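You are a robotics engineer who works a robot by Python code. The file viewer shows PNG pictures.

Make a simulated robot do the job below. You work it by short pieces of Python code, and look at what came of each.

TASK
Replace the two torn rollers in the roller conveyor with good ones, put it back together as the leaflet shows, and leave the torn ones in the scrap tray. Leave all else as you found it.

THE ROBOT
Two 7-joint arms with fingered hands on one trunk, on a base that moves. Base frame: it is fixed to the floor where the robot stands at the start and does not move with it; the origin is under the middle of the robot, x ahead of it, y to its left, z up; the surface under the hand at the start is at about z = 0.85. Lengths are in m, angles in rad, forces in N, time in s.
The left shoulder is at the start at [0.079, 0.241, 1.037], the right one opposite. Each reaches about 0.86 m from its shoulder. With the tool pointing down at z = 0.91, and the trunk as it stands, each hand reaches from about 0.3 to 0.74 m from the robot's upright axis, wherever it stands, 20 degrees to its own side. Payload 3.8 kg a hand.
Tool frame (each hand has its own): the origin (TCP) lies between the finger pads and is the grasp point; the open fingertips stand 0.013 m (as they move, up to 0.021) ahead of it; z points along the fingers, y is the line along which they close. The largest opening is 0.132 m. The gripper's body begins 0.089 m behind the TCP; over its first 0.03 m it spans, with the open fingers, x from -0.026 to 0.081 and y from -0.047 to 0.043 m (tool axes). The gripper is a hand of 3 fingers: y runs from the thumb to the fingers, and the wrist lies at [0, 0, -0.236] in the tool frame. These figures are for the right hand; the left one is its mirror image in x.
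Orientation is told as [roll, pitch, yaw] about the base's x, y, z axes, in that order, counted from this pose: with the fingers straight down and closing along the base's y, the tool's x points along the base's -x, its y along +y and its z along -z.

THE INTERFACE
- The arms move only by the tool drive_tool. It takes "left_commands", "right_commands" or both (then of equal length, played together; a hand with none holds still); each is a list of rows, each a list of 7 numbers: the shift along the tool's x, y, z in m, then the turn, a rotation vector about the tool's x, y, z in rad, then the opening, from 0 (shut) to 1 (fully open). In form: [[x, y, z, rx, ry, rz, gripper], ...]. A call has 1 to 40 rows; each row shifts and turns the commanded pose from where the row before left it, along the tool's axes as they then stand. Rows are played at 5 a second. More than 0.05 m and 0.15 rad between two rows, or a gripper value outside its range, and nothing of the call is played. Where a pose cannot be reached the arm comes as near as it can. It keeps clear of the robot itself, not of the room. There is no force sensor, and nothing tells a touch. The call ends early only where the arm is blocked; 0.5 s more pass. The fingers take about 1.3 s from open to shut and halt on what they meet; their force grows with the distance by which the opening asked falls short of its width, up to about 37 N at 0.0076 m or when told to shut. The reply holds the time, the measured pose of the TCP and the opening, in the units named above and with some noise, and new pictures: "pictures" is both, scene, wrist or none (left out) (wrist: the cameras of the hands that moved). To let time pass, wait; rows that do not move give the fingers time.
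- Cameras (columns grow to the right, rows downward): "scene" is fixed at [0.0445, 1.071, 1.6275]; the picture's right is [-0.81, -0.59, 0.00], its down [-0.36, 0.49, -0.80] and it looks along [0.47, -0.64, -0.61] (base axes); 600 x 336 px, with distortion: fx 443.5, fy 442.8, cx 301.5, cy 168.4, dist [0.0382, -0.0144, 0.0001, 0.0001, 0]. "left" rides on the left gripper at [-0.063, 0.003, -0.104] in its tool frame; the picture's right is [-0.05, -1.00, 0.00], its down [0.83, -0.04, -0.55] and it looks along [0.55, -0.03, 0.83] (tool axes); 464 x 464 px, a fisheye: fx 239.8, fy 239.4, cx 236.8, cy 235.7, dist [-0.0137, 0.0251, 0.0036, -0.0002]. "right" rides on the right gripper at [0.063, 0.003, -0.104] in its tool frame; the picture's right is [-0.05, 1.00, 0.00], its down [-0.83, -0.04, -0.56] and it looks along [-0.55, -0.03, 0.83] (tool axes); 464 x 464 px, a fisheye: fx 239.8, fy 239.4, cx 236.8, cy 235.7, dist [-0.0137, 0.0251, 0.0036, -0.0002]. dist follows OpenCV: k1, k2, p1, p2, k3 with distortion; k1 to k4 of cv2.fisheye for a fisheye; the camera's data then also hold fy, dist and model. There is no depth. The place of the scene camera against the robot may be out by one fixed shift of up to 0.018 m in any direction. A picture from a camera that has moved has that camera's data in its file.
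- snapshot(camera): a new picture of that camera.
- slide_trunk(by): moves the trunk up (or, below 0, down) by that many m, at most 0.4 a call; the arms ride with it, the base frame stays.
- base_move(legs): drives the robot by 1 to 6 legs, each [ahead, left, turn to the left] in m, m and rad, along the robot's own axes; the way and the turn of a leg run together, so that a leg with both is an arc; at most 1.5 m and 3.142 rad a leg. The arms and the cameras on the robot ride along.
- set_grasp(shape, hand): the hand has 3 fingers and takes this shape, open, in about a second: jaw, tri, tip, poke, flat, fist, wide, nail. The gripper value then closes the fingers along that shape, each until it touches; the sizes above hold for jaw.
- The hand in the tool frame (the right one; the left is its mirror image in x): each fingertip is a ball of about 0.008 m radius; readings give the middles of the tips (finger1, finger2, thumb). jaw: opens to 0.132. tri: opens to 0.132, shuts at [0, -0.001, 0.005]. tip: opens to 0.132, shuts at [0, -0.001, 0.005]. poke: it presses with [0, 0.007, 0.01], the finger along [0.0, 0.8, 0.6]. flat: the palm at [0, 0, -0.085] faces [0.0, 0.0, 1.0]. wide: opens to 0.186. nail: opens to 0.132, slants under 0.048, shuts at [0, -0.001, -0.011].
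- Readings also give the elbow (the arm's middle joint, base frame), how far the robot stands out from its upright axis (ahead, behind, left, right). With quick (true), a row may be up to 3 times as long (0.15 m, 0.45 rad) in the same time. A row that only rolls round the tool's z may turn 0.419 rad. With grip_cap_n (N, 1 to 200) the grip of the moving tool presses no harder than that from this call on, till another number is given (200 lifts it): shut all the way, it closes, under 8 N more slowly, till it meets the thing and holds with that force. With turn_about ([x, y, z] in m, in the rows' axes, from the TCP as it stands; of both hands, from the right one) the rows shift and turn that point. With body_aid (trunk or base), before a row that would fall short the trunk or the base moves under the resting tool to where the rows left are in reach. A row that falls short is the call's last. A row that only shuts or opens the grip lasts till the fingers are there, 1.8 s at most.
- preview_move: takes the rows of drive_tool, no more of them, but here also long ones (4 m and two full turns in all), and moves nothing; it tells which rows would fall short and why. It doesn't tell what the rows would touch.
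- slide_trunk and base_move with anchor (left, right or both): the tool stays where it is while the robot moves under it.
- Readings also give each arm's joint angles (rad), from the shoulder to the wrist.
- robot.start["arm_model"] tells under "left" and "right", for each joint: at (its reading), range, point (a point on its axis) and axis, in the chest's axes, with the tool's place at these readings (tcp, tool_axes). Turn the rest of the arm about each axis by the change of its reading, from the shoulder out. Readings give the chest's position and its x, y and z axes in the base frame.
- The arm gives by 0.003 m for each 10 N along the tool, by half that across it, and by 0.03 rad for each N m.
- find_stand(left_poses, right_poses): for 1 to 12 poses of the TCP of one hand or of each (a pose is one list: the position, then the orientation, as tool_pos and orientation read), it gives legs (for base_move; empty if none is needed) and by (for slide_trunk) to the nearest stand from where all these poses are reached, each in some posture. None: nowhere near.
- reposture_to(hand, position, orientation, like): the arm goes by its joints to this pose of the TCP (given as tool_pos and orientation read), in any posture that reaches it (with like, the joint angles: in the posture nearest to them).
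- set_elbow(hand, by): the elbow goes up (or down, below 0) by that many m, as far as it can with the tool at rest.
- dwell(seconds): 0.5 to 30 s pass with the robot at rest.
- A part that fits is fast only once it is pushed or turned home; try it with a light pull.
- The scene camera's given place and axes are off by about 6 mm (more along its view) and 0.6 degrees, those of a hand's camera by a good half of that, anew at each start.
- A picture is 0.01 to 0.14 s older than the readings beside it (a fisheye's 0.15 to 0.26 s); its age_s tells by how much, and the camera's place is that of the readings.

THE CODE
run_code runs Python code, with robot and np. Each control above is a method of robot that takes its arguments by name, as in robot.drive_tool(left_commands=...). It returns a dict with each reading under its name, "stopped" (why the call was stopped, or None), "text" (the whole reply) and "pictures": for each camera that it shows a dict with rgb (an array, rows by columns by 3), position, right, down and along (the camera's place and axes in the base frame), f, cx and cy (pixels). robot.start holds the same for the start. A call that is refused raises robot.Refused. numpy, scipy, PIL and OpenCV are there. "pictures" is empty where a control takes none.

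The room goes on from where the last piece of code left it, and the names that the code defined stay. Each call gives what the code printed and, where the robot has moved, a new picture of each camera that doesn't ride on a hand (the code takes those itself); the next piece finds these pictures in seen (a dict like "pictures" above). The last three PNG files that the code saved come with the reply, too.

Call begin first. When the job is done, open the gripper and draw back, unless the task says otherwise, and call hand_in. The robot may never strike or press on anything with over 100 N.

Request:
begin()

```text
The code runs in /workdir/runs/start0.
clock: 0.0
left_tool_pos: [0.2541, 0.2729, 1.1574]
left_orientation: [-0.002, 0.001, 0.002]
left_gripper_width: 0.1316
left_shape: jaw
left_fingertips: [[-0.0119, 0.0742, 0.005], [0.0116, 0.0739, 0.0043], [0.0004, -0.0752, 0.0032]]
left_joint angles: [0.735, 2.241, 0.747, 1.944, -0.51, 2.007, -0.534]
left_elbow: [0.1086, 0.4862, 1.2419]
right_tool_pos: [0.3717, 0.0107, 1.1053]
right_orientation: [0.0, 0.0, -0.002]
right_gripper_width: 0.1319
right_shape: jaw
right_fingertips: [[0.0126, 0.0734, 0.0048], [-0.0117, 0.0735, 0.0046], [0.0003, -0.075, 0.0035]]
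right_joint angles: [2.431, 0.684, -0.915, 1.658, 2.065, -2.011, 0.143]
right_elbow: [0.3836, -0.2575, 1.2048]
trunk travel left (down, up): [-0.35, 0.132]
robot x, y, heading: [-0.0001, -0.0006, 0.001]
stands out: [0.455, 0.28, 0.563, 0.32]
chest position: [0.0465, 0.0004, 1.0488]
chest axes: [[0.874, 0.0, -0.4859], [0.0, 1.0, 0.0], [0.4859, 0.0, 0.874]]
at 0 s; pictures: scene
```

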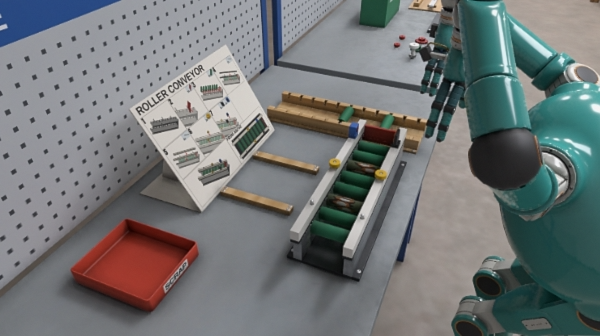

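```python
from PIL import Image
import cv2, json
print(robot.start.keys())
print(robot.start['arm_model'])
def save(p,name,scale=2):
    im=Image.fromarray(p['rgb']); im=im.resize((im.width*scale,im.height*scale),Image.LANCZOS); im.save(name)
for c in ['scene','left','right']:
    r=robot.snapshot(camera=c)
    p=r['pictures'][c]
    print(c,{k:v for k,v in p.items() if k!='rgb'})
    save(p,c+'.png', 3 if c=='scene' else 2)
```

```text
dict_keys(['stopped', 'text', 'clock', 'left_tool_pos', 'left_orientation', 'left_gripper_width', 'left_shape', 'left_fingertips', 'left_joint angles', 'left_elbow', 'right_tool_pos', 'right_orientation', 'right_gripper_width', 'right_shape', 'right_fingertips', 'right_joint angles', 'right_elbow', 'trunk travel left (down, up)', 'robot x, y, heading', 'stands out', 'chest position', 'chest axes', 'pictures', 'arm_model'])
{'left': {'at': [0.73513, 2.24048, 0.74735, 1.94395, -0.50999, 2.00626, -0.53459], 'range': [[-1.15192, 2.96706], [-0.40143, 2.56563], [-2.56563, 2.56563], [0.03491, 2.51327], [-2.86234, 2.86234], [-2.00713, 2.00713], [-3.00197, 3.00197]], 'point': [[0.02, 0.1739, 0.0], [0.0337, 0.2413, 0.005], [0.0102, 0.3198, 0.0565], [-0.0409, 0.4877, 0.2015], [-0.0274, 0.4302, 0.2818], [0.0129, 0.2726, 0.4021], [0.0397, 0.2725, 0.3541]], 'axis': [[0.0, -0.9553, -0.2955], [0.7417, -0.1982, 0.6408], [0.2424, -0.8116, -0.5316], [0.9629, 0.2684, 0.0293], [-0.1991, 0.7791, -0.5945], [0.7514, 0.5108, 0.4178], [-0.4864, 0.0009, 0.8737]], 'slides': [False, False, False, False, False, False, False], 'tcp': [0.1279, 0.2723, 0.1956], 'tool_axes': [[-0.8737, -0.0015, -0.4864], [-0.0009, 1.0, -0.0015], [0.4864, -0.0009, -0.8737]]}, 'right': {'at': [2.43159, 0.68469, -0.91508, 1.65789, 2.06455, -2.0101, 0.14399], 'range': [[-1.15192, 2.96706], [-0.40143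, 2.56563], [-2.56563, 2.56563], [0.03491, 2.51327], [-2.86234, 2.86234], [-2.00713, 2.00713], [-3.00197, 3.00197]], 'point': [[0.02, -0.1739, 0.0], [0.0333, -0.2323, 0.0343], [0.0917, -0.2469, 0.1099], [0.2201, -0.2547, 0.2977], [0.2068, -0.1716, 0.3511], [0.142, 0.0097, 0.4136], [0.1687, 0.0097, 0.3655]], 'axis': [[0.0, -0.9553, 0.2955], [0.7584, -0.1926, -0.6227], [0.6042, -0.1507, 0.7825], [-0.7502, -0.4386, 0.4948], [-0.3202, 0.8957, 0.3086], [0.865, 0.1435, 0.4809], [0.4859, 0.0, -0.874]], 'slides': [False, False, False, False, False, False, False], 'tcp': [0.2568, 0.0097, 0.207], 'tool_axes': [[-0.874, 0.0, -0.4859], [0.0, 1.0, 0.0], [0.4859, 0.0, -0.874]]}}
scene {'position': array([0.0445, 1.071 , 1.6275]), 'right': array([-0.8088, -0.5881,  0.    ]), 'down': array([-0.3566,  0.4905, -0.7951]), 'along': array([ 0.4676, -0.6431, -0.6064]), 'f': 443.5, 'cx': 301.5, 'cy': 168.4, 'fy': 442.8, 'dist': array([ 0.0382, -0.0144,  0.0001,  0.0001,  0.    ]), 'model': 'radial', 'age_s': 0.015}
left {'position': array([0.3173, 0.2752, 1.263 ]), 'right': array([ 5.340e-02, -9.986e-01,  3.000e-04]), 'down': array([-0.8302, -0.0443,  0.5558]), 'along': array([-0.555 , -0.03  , -0.8313]), 'f': 239.8, 'cx': 236.8, 'cy': 235.7, 'fy': 239.4, 'dist': array([-0.0137,  0.0251,  0.0036, -0.0002]), 'model': 'fisheye', 'age_s': 0.175}
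right {'position': array([0.3071, 0.0122, 1.2091]), 'right': array([ 5.300e-02,  9.986e-01, -2.000e-04]), 'down': array([ 0.8297, -0.044 ,  0.5564]), 'along': array([ 0.5556, -0.0296, -0.8309]), 'f': 239.8, 'cx': 236.8, 'cy': 235.7, 'fy': 239.4, 'dist': array([-0.0137,  0.0251,  0.0036, -0.0002]), 'model': 'fisheye', 'age_s': 0.19}
at 0 s; pictures: scene.png, left.png, right.png
```

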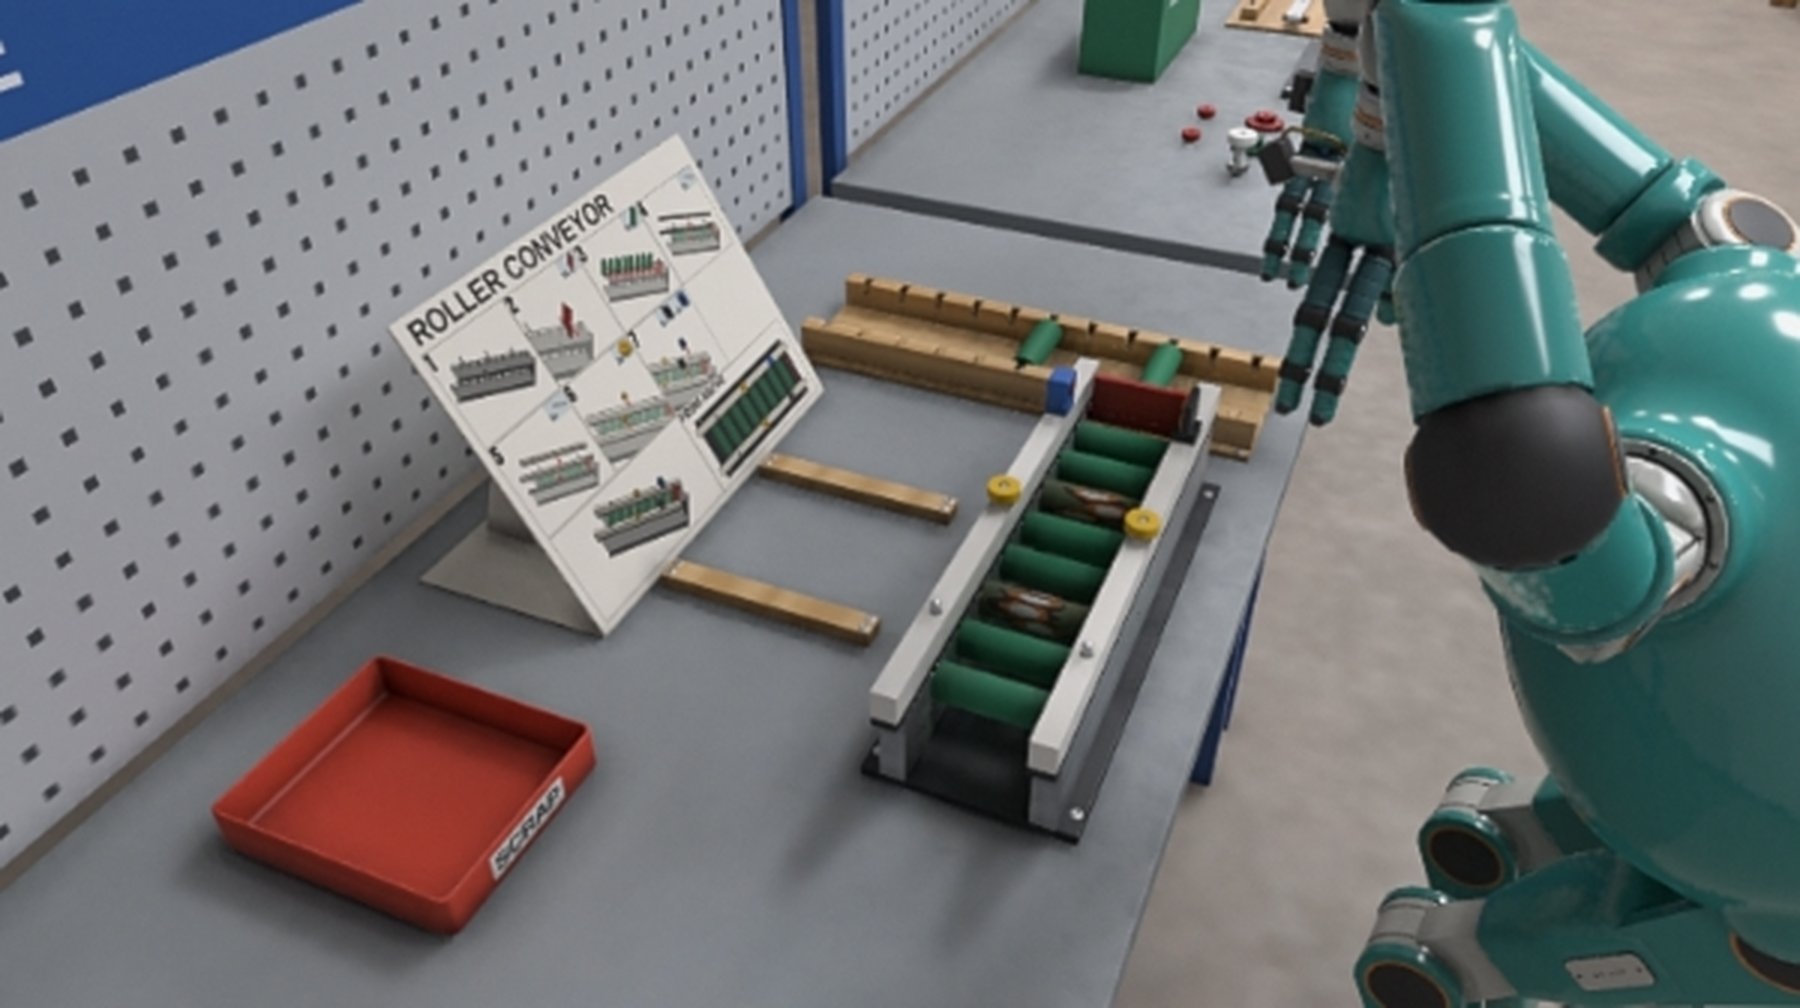

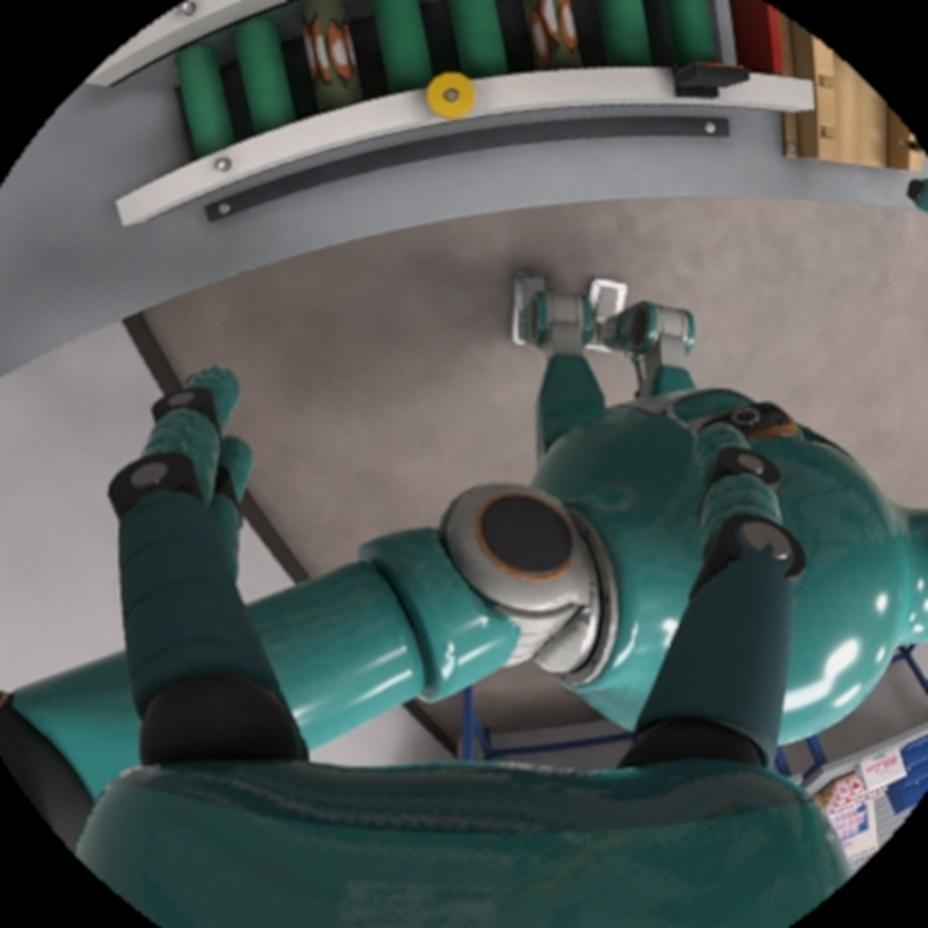

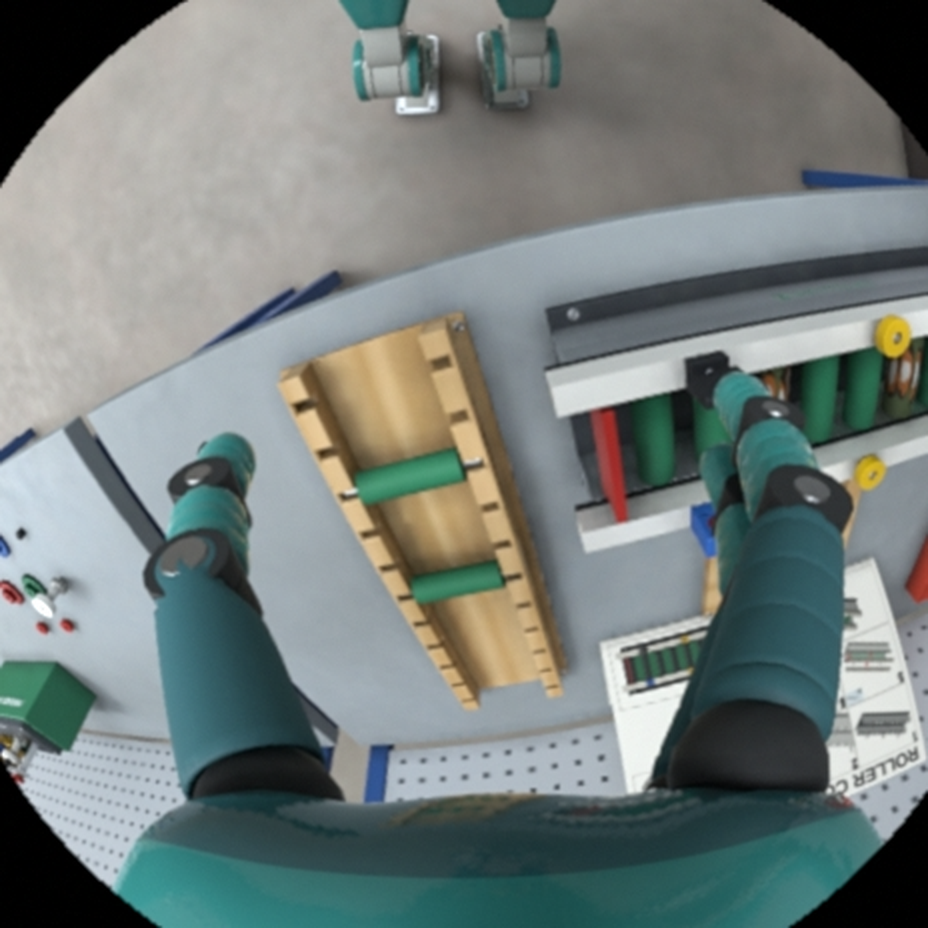

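```python
from scipy.spatial.transform import Rotation as Rot, Slerp
import time
np.set_printoptions(precision=4,suppress=True,linewidth=160)
R0=np.diag([-1.,1,-1])
def o2R(o): return Rot.from_euler('xyz',o).as_matrix()@R0
def R2o(R): return Rot.from_matrix(R@R0).as_euler('xyz')
def camR(p):
    M=np.stack([p['right'],p['down'],p['along']],1).astype(float)
    U,_,Vt=np.linalg.svd(M); return U@Vt
def K(p): return np.array([[p['f'],0,p['cx']],[0,p['fy'],p['cy']],[0,0,1.]])
def proj(p,X):
    X=np.atleast_2d(np.array(X,float)); c=(X-p['position'])@camR(p)
    d=p['dist']
    if p['model']=='fisheye':
        r=np.hypot(c[:,0],c[:,1]); th=np.arctan2(r,c[:,2])
        thd=th*(1+d[0]*th**2+d[1]*th**4+d[2]*th**6+d[3]*th**8)
        s=thd/np.maximum(r,1e-12)
        return np.stack([p['f']*c[:,0]*s+p['cx'],p['fy']*c[:,1]*s+p['cy']],1)
    x=c[:,0]/c[:,2]; y=c[:,1]/c[:,2]; r2=x*x+y*y
    k=1+d[0]*r2+d[1]*r2**2+d[4]*r2**3
    xd=x*k+2*d[2]*x*y+d[3]*(r2+2*x*x); yd=y*k+d[2]*(r2+2*y*y)+2*d[3]*x*y
    return np.stack([p['f']*xd+p['cx'],p['fy']*yd+p['cy']],1)
def ray(p,u,v):
    d=p['dist']
    if p['model']=='fisheye':
        x=(u-p['cx'])/p['f']; y=(v-p['cy'])/p['fy']; thd=np.hypot(x,y); th=thd
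        for _ in range(20):
            f=th*(1+d[0]*th**2+d[1]*th**4+d[2]*th**6+d[3]*th**8)-thd
            th-=f/(1+3*d[0]*th**2+5*d[1]*th**4+7*d[2]*th**6+9*d[3]*th**8)
        c=np.array([np.sin(th)*x/max(thd,1e-12),np.sin(th)*y/max(thd,1e-12),np.cos(th)])
    else:
        q=cv2.undistortPoints(np.array([[[u,v]]],float),K(p),np.array(d))[0,0]
        c=np.array([q[0],q[1],1]); c/=np.linalg.norm(c)
    return camR(p)@c
def onz(p,u,v,z):
    r=ray(p,u,v); return p['position']+r*(z-p['position'][2])/r[2]
def tri(obs):
    A=np.zeros((3,3)); b=np.zeros(3)
    for p,u,v in obs:
        r=ray(p,u,v); M=np.eye(3)-np.outer(r,r); A+=M; b+=M@p['position']
    X=np.linalg.solve(A,b)
    return X,[np.round(proj(p,X)[0]-[u,v],1) for p,u,v in obs]
def snap(c): return robot.snapshot(camera=c)['pictures'][c]
S0=snap('scene'); L0=snap('left'); Rr0=snap('right')
for n,(u,v) in dict(leafBL=(605,635),leafBR=(825,390),trayA=(455,935),trayB=(595,765),trayC=(220,840),baseNL=(1080,842),baseFL=(862,770),baseNR=(1220,487),b1=(875,640),b2=(950,522),rack=(1245,460)).items():
    print(n,onz(S0,u/3,v/3,0.85))
print(tri([(S0,1142/3,521/3),(L0,450/2,95/2),(Rr0,893/2,337/2)]))
print(tri([(S0,1004/3,488/3),(Rr0,871/2,472/2)]))
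print(tri([(S0,1210/3,492/3),(L0,710/2,128/2),(Rr0,573/2,314/2)]))
print(tri([(S0,1077/3,814/3),(L0,224/2,208/2)]))
print(tri([(S0,1087/3,648/3),(L0,223/2,163/2)]))
print(tri([(S0,825/3,390/3),(Rr0,600/2,642/2)]))
print(tri([(S0,605/3,635/3),(Rr0,872/2,558/2)]))
```

```text
leafBL [0.7431 0.5444 0.85  ]
leafBR [0.8355 0.13   0.85  ]
trayA [0.6078 0.8108 0.85  ]
trayB [0.6425 0.6511 0.85  ]
trayC [0.8082 0.857  0.85  ]
baseNL [0.3056 0.4966 0.85  ]
baseFL [0.474  0.5354 0.85  ]
baseNR [0.4115 0.041  0.85  ]
b1 [0.553  0.4143 0.85  ]
b2 [0.5937 0.2424 0.85  ]
rack [ 0.4112 -0.0157  0.85  ]
(array([0.3762, 0.2887, 0.9745]), [array([1.6, 2. ]), array([ 2.4, -1.9]), array([1.8, 2.8])])
(array([0.4887, 0.3149, 0.9739]), [array([1.6, 1.9]), array([0.1, 3.8])])
(array([0.4019, 0.0828, 0.8681]), [array([0.9, 1.5]), array([ 2.5, -0.8]), array([1.8, 1.2])])
(array([0.3124, 0.4879, 0.8663]), [array([0.9, 0.3]), array([-0.4, -1. ])])
(array([0.3446, 0.4323, 0.9691]), [array([1.3, 0.5]), array([-0.8, -2. ])])
(array([0.8191, 0.1467, 0.8589]), [array([0.6, 1.5]), array([-0.2,  2. ])])
(array([0.7269, 0.5536, 0.8581]), [array([1.4, 2.2]), array([0. , 2.3])])
at 0 s; pictures: none, as the robot has not moved
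```

```python
ST=dict(robot.start)
GR={'left':1.0,'right':1.0}
def upd(r):
    global ST
    for k,v in r.items():
        if k not in('pictures',): ST[k]=v
    if r.get('stopped'): print('STOPPED:',r['stopped'])
    return r
def pose(h): return np.array(ST[h+'_tool_pos'],float),o2R(ST[h+'_orientation'])
def mkrows(p,R,way,g,step=0.03,rstep=0.1):
    rows=[]
    for w in way:
        p1=np.array(w[0],float); R1=R if w[1] is None else w[1]
        rv=Rot.from_matrix(R.T@R1).as_rotvec()
        n=max(1,int(np.ceil(max(np.linalg.norm(p1-p)/step,np.linalg.norm(rv)/rstep))))
        dp=(p1-p)/n; dR=Rot.from_rotvec(rv/n).as_matrix()
        for i in range(n):
            rows.append([float(x) for x in list(R.T@dp)+list(rv/n)+[g]])
            R=R@dR; p=p+dp
    return rows
def show(h):
    print(h,'pos',np.array(ST[h+'_tool_pos']),'ori',np.array(ST[h+'_orientation']),'w',ST[h+'_gripper_width'],'q',np.array(ST[h+'_joint angles']),'elb',np.array(ST[h+'_elbow']),'t',ST['clock'])
def prev(h,way):
    p,R=pose(h); rows=mkrows(p,R,way,GR[h],0.2,0.5)
    r=robot.preview_move(**{h+'_commands':rows}); print(r['text']); return r
def go(h,way,g=None,step=0.03,rstep=0.1,quiet=False,**kw):
    if g is not None: GR[h]=g
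    p,R=pose(h); rows=mkrows(p,R,way,GR[h],step,rstep)
    for i in range(0,len(rows),40):
        r=upd(robot.drive_tool(**{h+'_commands':rows[i:i+40]},pictures='none',**kw))
        if r['stopped']: print(r['text']); break
    if not quiet:
        show(h)
    p,R=pose(h); e=np.linalg.norm(p-np.array(way[-1][0]))
    if e>0.004: print('  !! pos err',p-np.array(way[-1][0]))
    return r
BL=np.array([0.7269,0.5536,0.858]); BR=np.array([0.8191,0.1467,0.858])
e=(BR-BL)/np.linalg.norm(BR-BL)
for B,(u,v) in [(BL,(388,327)),(BR,(677,134))]:
    r=ray(S0,u/3,v/3); t=((B-S0['position'])@e)/(r@e); print(S0['position']+t*r, S0['position']+t*r-B)
print(np.degrees(np.arctan2(e[0],-e[1])))
```

```text
[0.8756 0.5873 1.1249] [0.1487 0.0337 0.2669]
[0.9681 0.1805 1.1228] [0.149  0.0338 0.2648]
12.767135327769518
at 0 s; pictures: none, as the robot has not moved
```

```python
r=upd(robot.base_move(legs=[[0,0,0.223],[0,0.25,0]]))
print(r['text'])
Rr1=snap('right'); L1=snap('left'); save(Rr1,'right.png'); save(L1,'left.png')
```

```text
clock: 4.0
left_tool_pos: [0.1316, 0.571, 1.1578]
left_orientation: [-0.002, 0.001, 0.224]
left_gripper_width: 0.1316
left_shape: jaw
left_fingertips: [[-0.0119, 0.0742, 0.005], [0.0116, 0.0739, 0.0043], [0.0004, -0.0752, 0.0032]]
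left_joint angles: [0.735, 2.241, 0.747, 1.944, -0.51, 2.007, -0.534]
left_elbow: [-0.0569, 0.7497, 1.2442]
right_tool_pos: [0.3056, 0.3402, 1.1051]
right_orientation: [0.0, 0.0, 0.222]
right_gripper_width: 0.1319
right_shape: jaw
right_fingertips: [[0.0126, 0.0734, 0.0048], [-0.0117, 0.0735, 0.0046], [0.0003, -0.075, 0.0035]]
right_joint angles: [2.431, 0.684, -0.915, 1.658, 2.065, -2.011, 0.143]
right_elbow: [0.3762, 0.0834, 1.2009]
trunk travel left (down, up): [-0.35, 0.132]
robot x, y, heading: [-0.0565, 0.2535, 0.224]
stands out: [0.455, 0.28, 0.564, 0.32]
chest position: [-0.0112, 0.2601, 1.0484]
chest axes: [[0.8528, 0.1916, -0.4859], [-0.2194, 0.9756, -0.0003], [0.474, 0.1069, 0.874]]
at 4 s; pictures: scene, right.png, left.png
```

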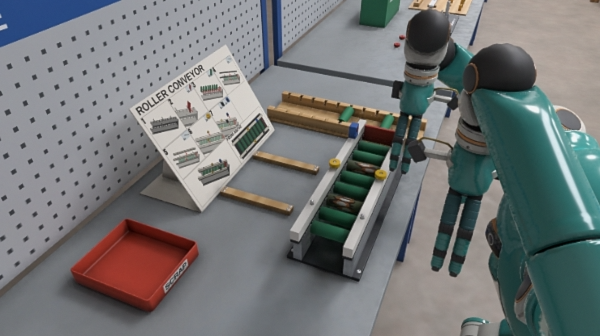

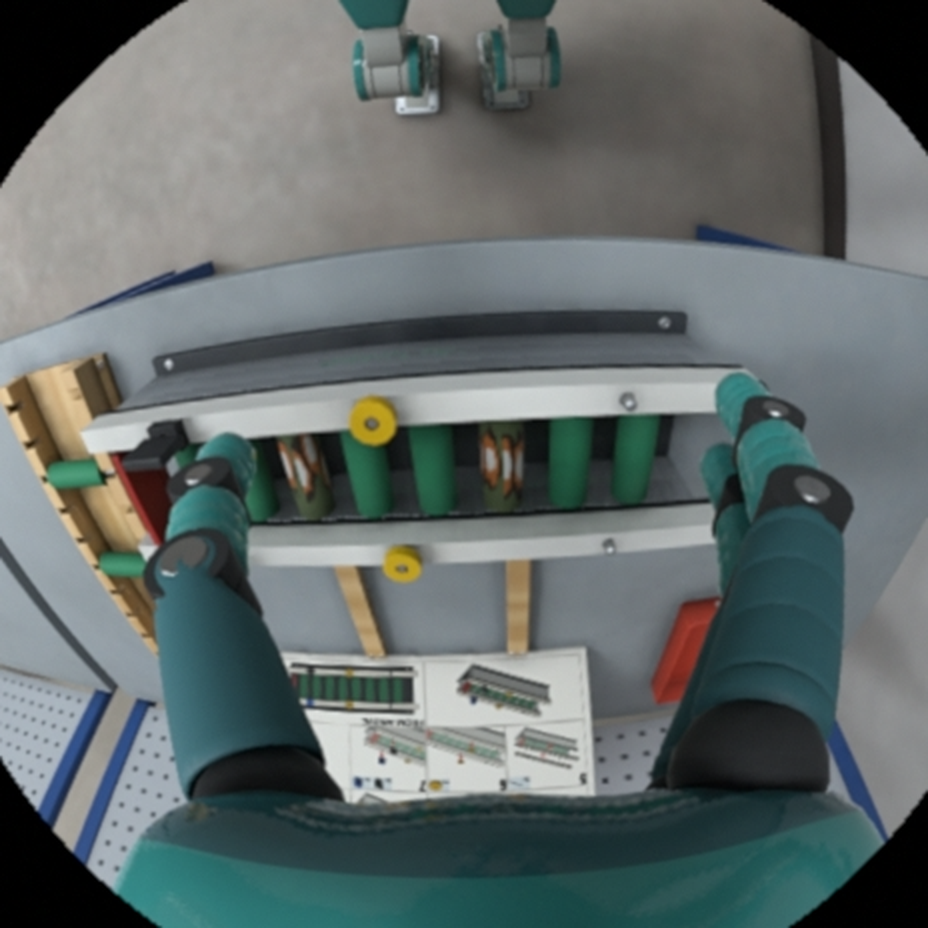

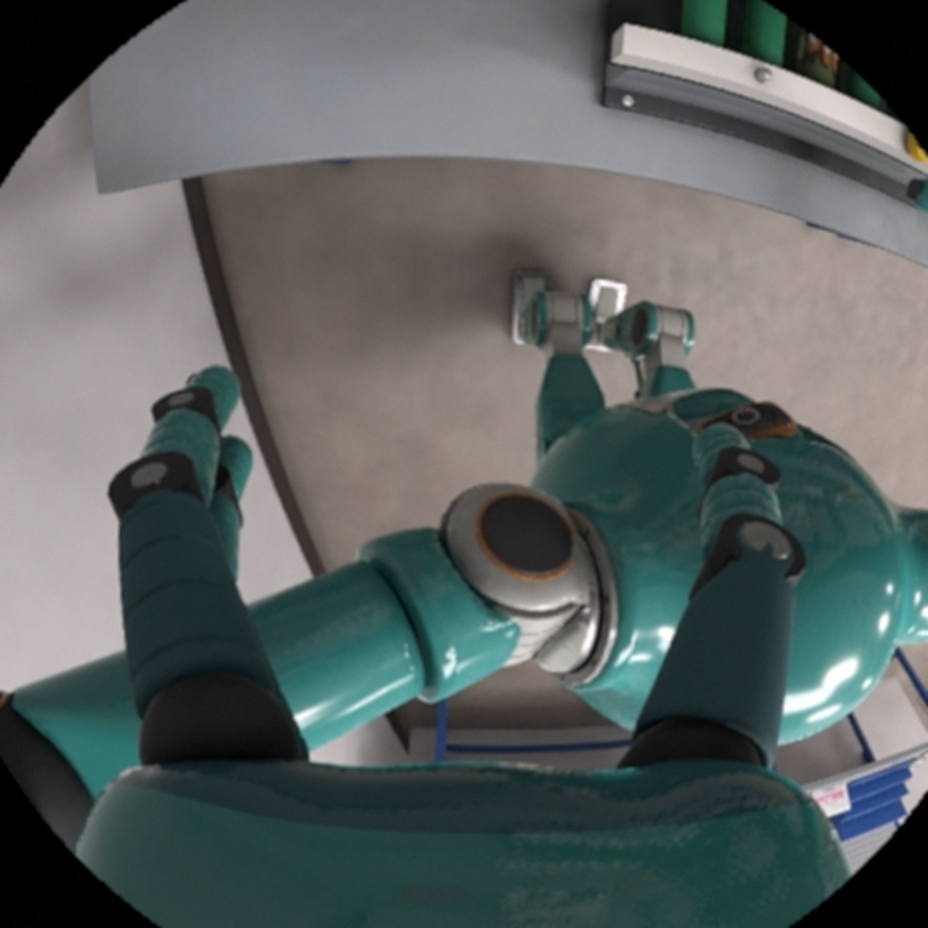

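```python
YAW=0.223
RB=Rot.from_euler('z',YAW).as_matrix()
def B(u,v,z): return RB@np.array([u,v,z],float)
def iB(X): return np.array(X)@RB
def RW(roll=0,pitch=0,yaw=0): return RB@o2R(np.radians([roll,pitch,yaw]))
CAMOFF={'right':np.array([0.063,0.003,-0.104]),'left':np.array([-0.063,0.003,-0.104])}
def tcp_for_cam(h,c,R): return c-R@CAMOFF[h]
def planeview(p,O,ex,ey,w,h,ppm):
    # O = top-left corner, ex right, ey down
    xs=(np.arange(int(w*ppm))+.5)/ppm; ys=(np.arange(int(h*ppm))+.5)/ppm
    X,Y=np.meshgrid(xs,ys); P=O+X[...,None]*ex+Y[...,None]*ey
    uv=proj(p,P.reshape(-1,3)).reshape(X.shape+(2,)).astype(np.float32)
    return cv2.remap(p['rgb'],uv[...,0],uv[...,1],cv2.INTER_CUBIC)
R=RW(0,-45,0)
way=[(B(0.5,0.2,1.15),RW(0,-20,0)),(tcp_for_cam('right',B(0.683,0.17,1.12),R),R)]
prev('right',way)
```

```text
every row is in reach
right fingertips at the last pose, as now bent (base frame): [[0.722, 0.411, 1.079], [0.739, 0.415, 1.096], [0.762, 0.267, 1.088]]
at 4 s; pictures: scene
```

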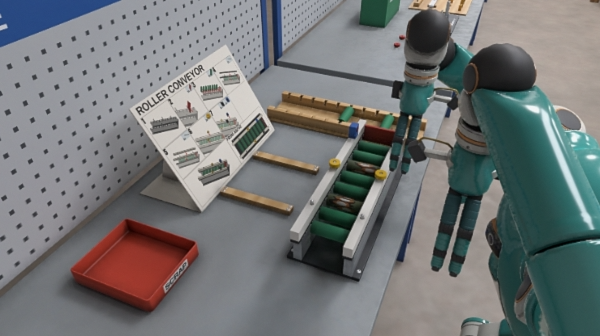

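```python
go('right',way,step=0.04)
time.sleep(0.4)
P=snap('right'); save(P,'right.png')
up=np.array([0.149,0.0338,0.266]); H=np.linalg.norm(up); up/=H; W=np.linalg.norm(BR-BL)
TL=BL+up*H
Image.fromarray(planeview(P,TL-0.01*e+0.01*up,e,-up,W+0.02,H+0.02,3000)).save('leaf.png')
```

```text
right pos [0.7419 0.3397 1.0909] ori [-0.002 -0.785  0.22 ] w 0.1319 q [ 2.354  0.661 -1.307  0.819  1.241 -1.257 -0.853] elb [0.3859 0.0953 1.1676] t 6.8
at 7 s; pictures: scene, right.png, leaf.png
```

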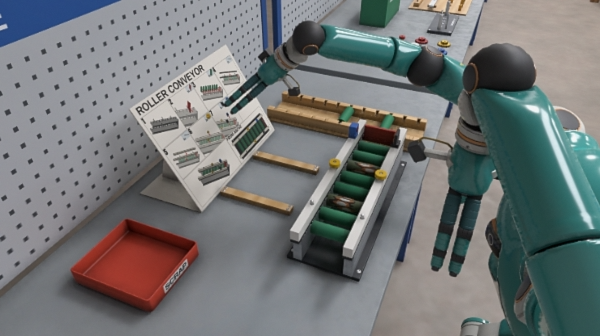

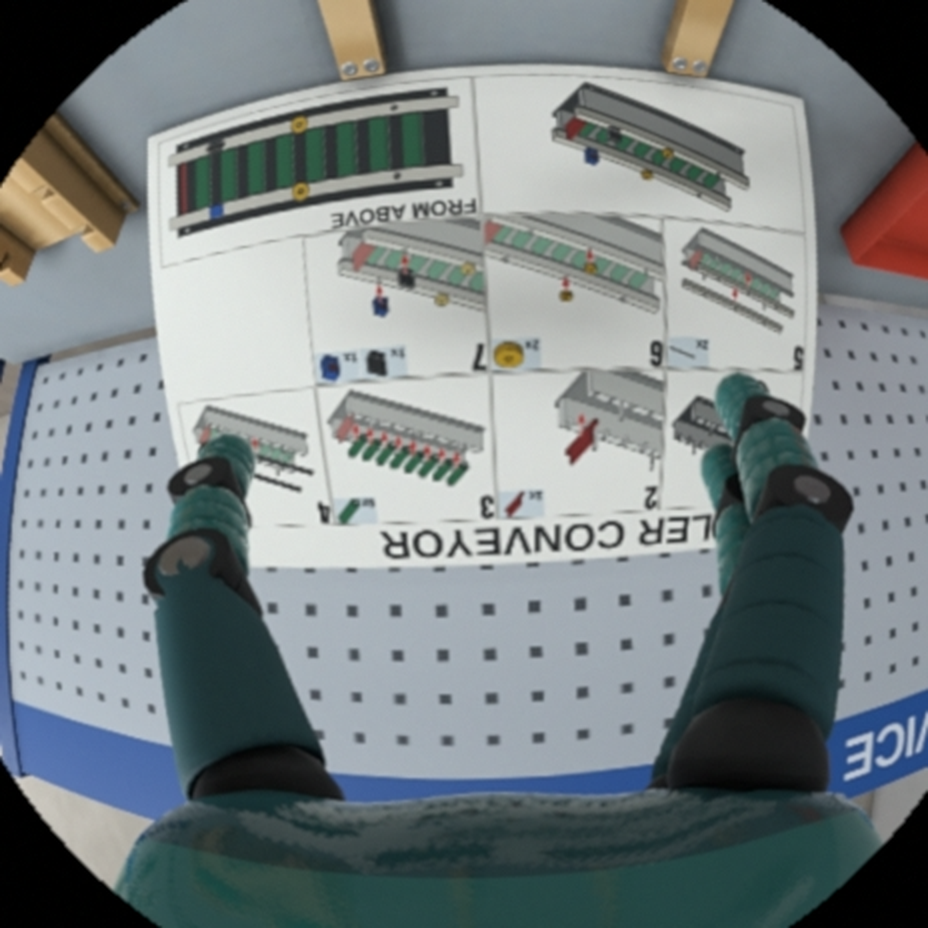

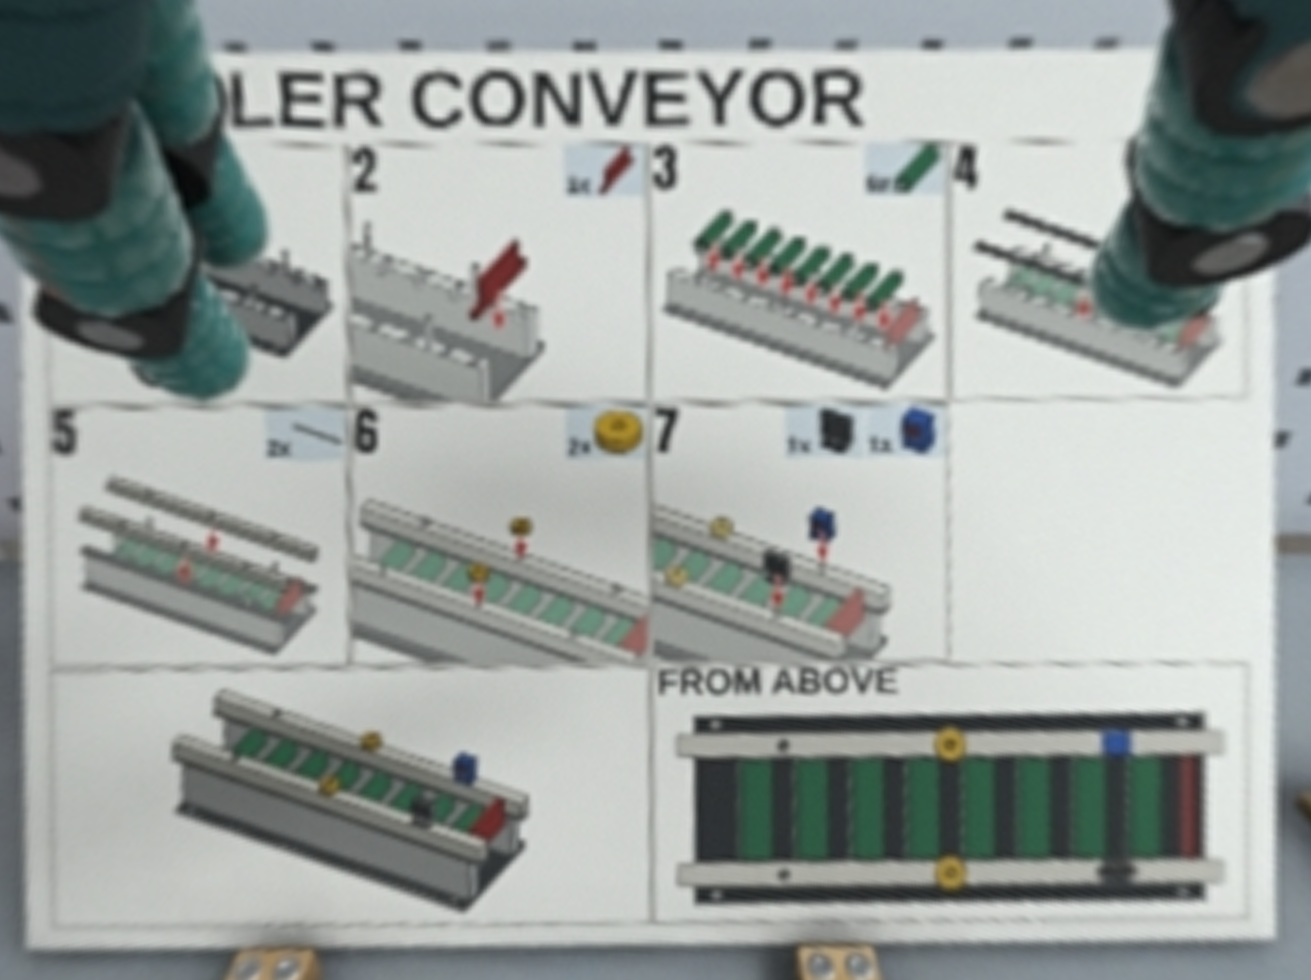

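```python
nrm=np.cross(e,up); print(nrm)
def leafpose(x,y,d):
    R=RW(0,-45,0); c=TL+x*e-y*up+d*nrm
    return tcp_for_cam('right',c,R),R
for xy in [(0.32,0.10),(0.22,0.16),(0.10,0.12)]:
    p,R=leafpose(*xy,0.175); print(iB(p),(p-TL)@nrm); prev('right',[(p,R)])
```

```text
[-0.8457 -0.1916  0.4981]
[0.9006 0.0562 1.0955] 0.05816231091096177
right hand would fall short: row 1 (row 1: the arm is stretched; short by 0.085 m and 0.0 rad; no clear posture reaches the last pose from here; it does with the base 0.1 m ahead and 0.0 to the left; with body_aid the robot looks for a place from which the rows are in reach)
right fingertips at the last pose, as now bent (base frame): [[0.846, 0.326, 1.084], [0.862, 0.33, 1.101], [0.887, 0.182, 1.093]]
[0.8707 0.1562 1.0434] 0.0581623109109616
right hand would fall short: row 1 (row 1: the arm is stretched; short by 0.033 m and 0.0 rad; no clear posture reaches the last pose from here; it does with the base 0.1 m ahead and 0.0 to the left; it does with the tool turned by [0.122, -0.506, 0.0] rad about the base axes; with body_aid the robot looks for a place from which the rows are in reach)
right fingertips at the last pose, as now bent (base frame): [[0.794, 0.417, 1.032], [0.811, 0.42, 1.049], [0.835, 0.273, 1.041]]
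[0.8907 0.2762 1.0781] 0.05816231091096164
right hand would fall short: row 1 (row 1: the arm is stretched; short by 0.102 m and 0.0 rad; no clear posture reaches the last pose from here; it does with the base 0.2 m ahead and 0.0 to the left; with body_aid the robot looks for a place from which the rows are in reach)
right fingertips at the last pose, as now bent (base frame): [[0.787, 0.538, 1.067], [0.803, 0.542, 1.084], [0.828, 0.395, 1.076]]
at 7 s; pictures: scene
```

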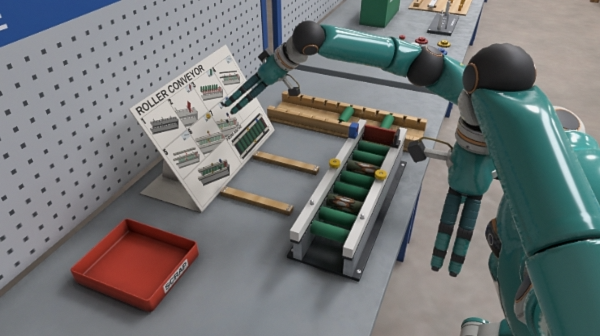

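```python
def leafpose(x,y,d,pit=-70):
    R=RW(0,pit,0); c=TL+x*e-y*up+d*nrm
    return tcp_for_cam('right',c,R),R
for xy in [(0.32,0.13),(0.22,0.19),(0.12,0.16)]:
    p,R=leafpose(*xy,0.175); print(iB(p),(p-TL)@nrm); prev('right',[(p,R)])
```

```text
[0.8868 0.0562 1.1221] 0.0833410534354339
every row is in reach
right fingertips at the last pose, as now bent (base frame): [[0.838, 0.324, 1.109], [0.846, 0.326, 1.132], [0.874, 0.179, 1.121]]
[0.857  0.1562 1.07  ] 0.08334105343543394
every row is in reach
right fingertips at the last pose, as now bent (base frame): [[0.786, 0.415, 1.058], [0.794, 0.416, 1.08], [0.823, 0.27, 1.069]]
[0.8719 0.2562 1.0961] 0.08334105343543394
every row is in reach
right fingertips at the last pose, as now bent (base frame): [[0.779, 0.516, 1.084], [0.786, 0.517, 1.106], [0.815, 0.371, 1.095]]
at 7 s; pictures: scene
```

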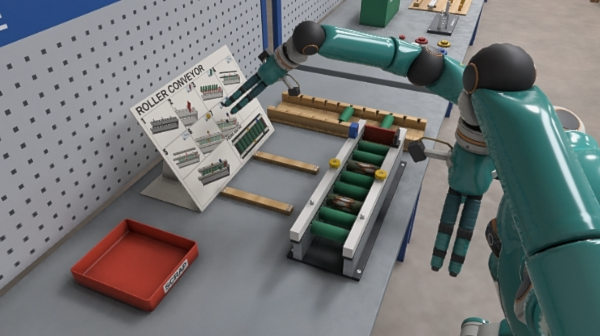

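```python
LP=[]
for i,xy in enumerate([(0.32,0.11),(0.22,0.18),(0.12,0.14)]):
    p,R=leafpose(*xy,0.17); go('right',[(p,R)],step=0.04); time.sleep(0.4)
    P=snap('right'); LP.append(P)
    x0=[0.2,0.1,0.0][i]; y0=[0.03,0.11,0.03][i]
    Image.fromarray(planeview(P,TL+x0*e-y0*up,e,-up,0.22,0.19,5000)).save(f'leaf{i}.png')
```

```text
right pos [0.8687 0.2545 1.1373] ori [ 0.011 -1.22   0.216] w 0.1319 q [ 2.251  0.731 -1.297  0.6    1.08  -0.71  -0.995] elb [0.3978 0.0681 1.1411] t 8.3
right pos [0.81   0.3452 1.0754] ori [ 0.008 -1.224  0.214] w 0.1319 q [ 2.19   0.716 -1.384  0.983  0.73  -0.859 -0.452] elb [0.4039 0.0673 1.122 ] t 9.6
right pos [0.8069 0.4341 1.1075] ori [-0.008 -1.222  0.234] w 0.1319 q [ 2.311  0.255 -1.3    0.257  0.88  -0.735 -0.784] elb [0.35   0.2124 1.1262] t 10.9
  !! pos err [-0.0007 -0.0117 -0.0034]
at 11 s; pictures: scene, leaf0.png, leaf1.png, leaf2.png
```

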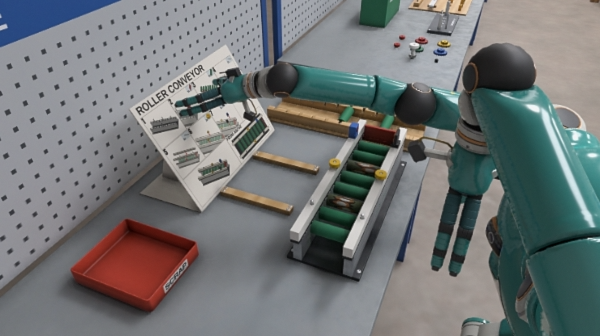

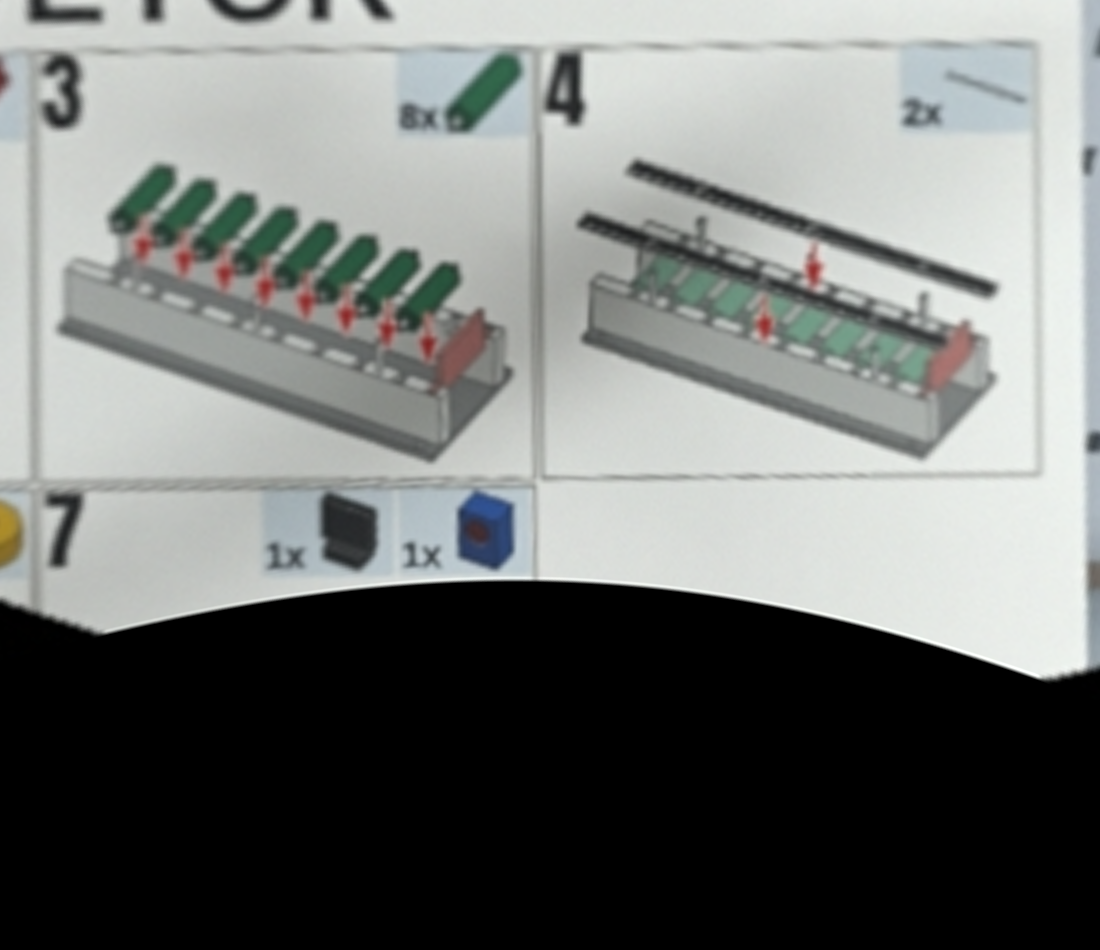

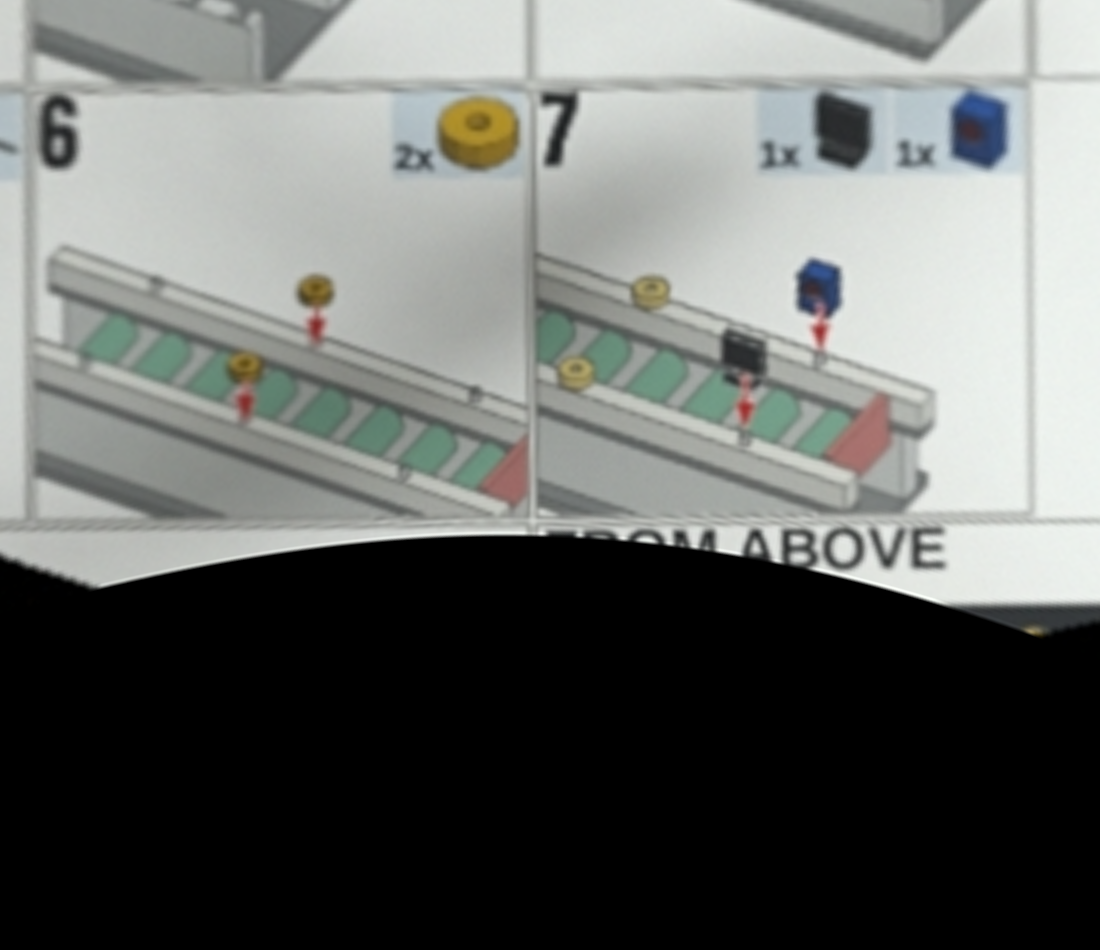

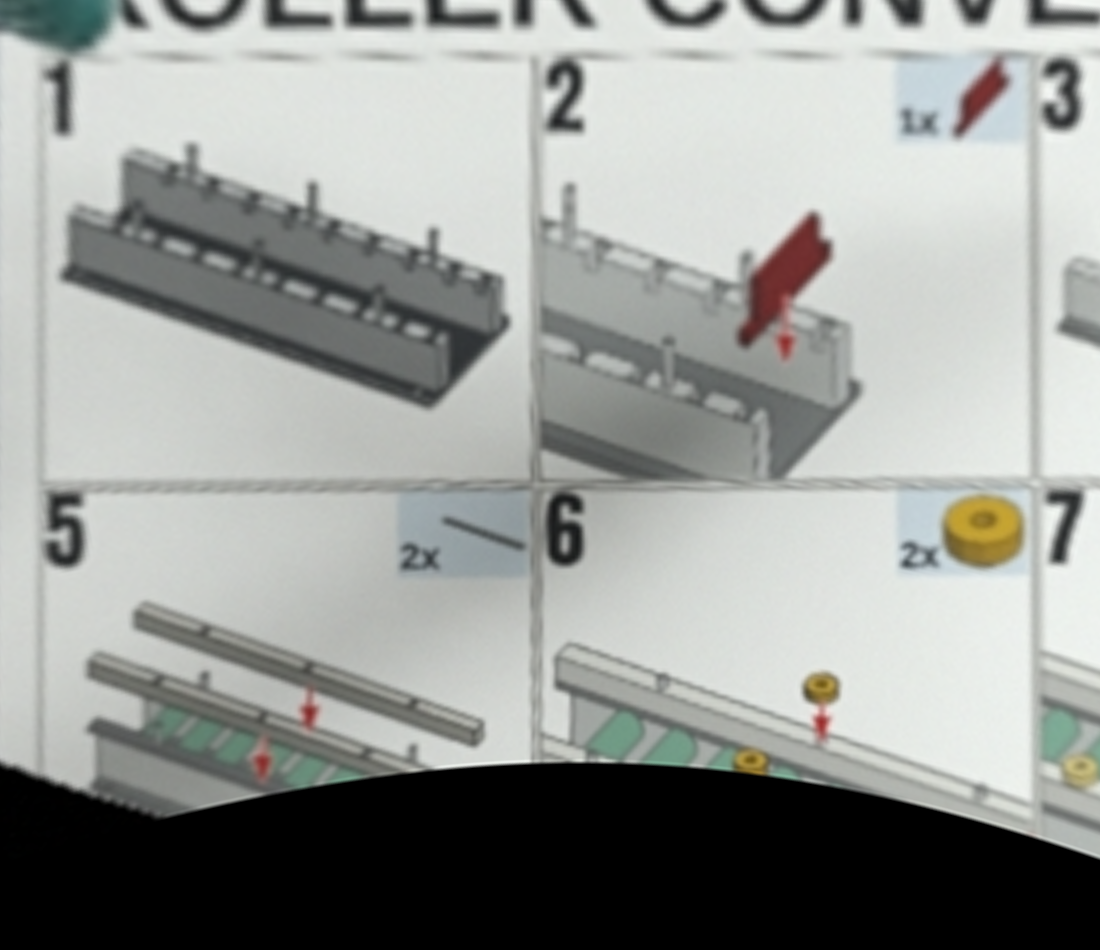

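```python
go('right',[(B(0.72,0.17,1.15),RW(0,-45,0)),(B(0.56,0.20,1.10),RW(0,0,0))],step=0.04)
VIEWS={}
def look(name,h='right',wait=0.45):
    time.sleep(wait)
    r=robot.snapshot(camera=h); P=r['pictures'][h]; upd(r)
    P['tcp']=np.array(ST[h+'_tool_pos']); P['R']=o2R(ST[h+'_orientation']); P['hand']=h
    VIEWS[name]=P; return P
def topview(P,u0,u1,v0,v1,z,ppm):
    # picture up = +u (away from robot), right = -v
    return planeview(P,B(u1,v1,z),-RB[:,1],-RB[:,0],v1-v0,u1-u0,ppm)
P=look('a1'); save(P,'right.png')
print(robot.snapshot(camera='right').keys())
Image.fromarray(topview(P,0.36,0.72,-0.08,0.48,0.96,2500)).save('top.png')
```

```text
right pos [0.5005 0.3187 1.1006] ori [-0.006  0.002  0.222] w 0.1319 q [ 2.524  0.73  -1.358  1.042  1.948 -1.923 -0.634] elb [0.3646 0.0774 1.2199] t 14.1
dict_keys(['stopped', 'text', 'taken', 'pictures'])
at 14 s; pictures: scene, right.png, top.png
```

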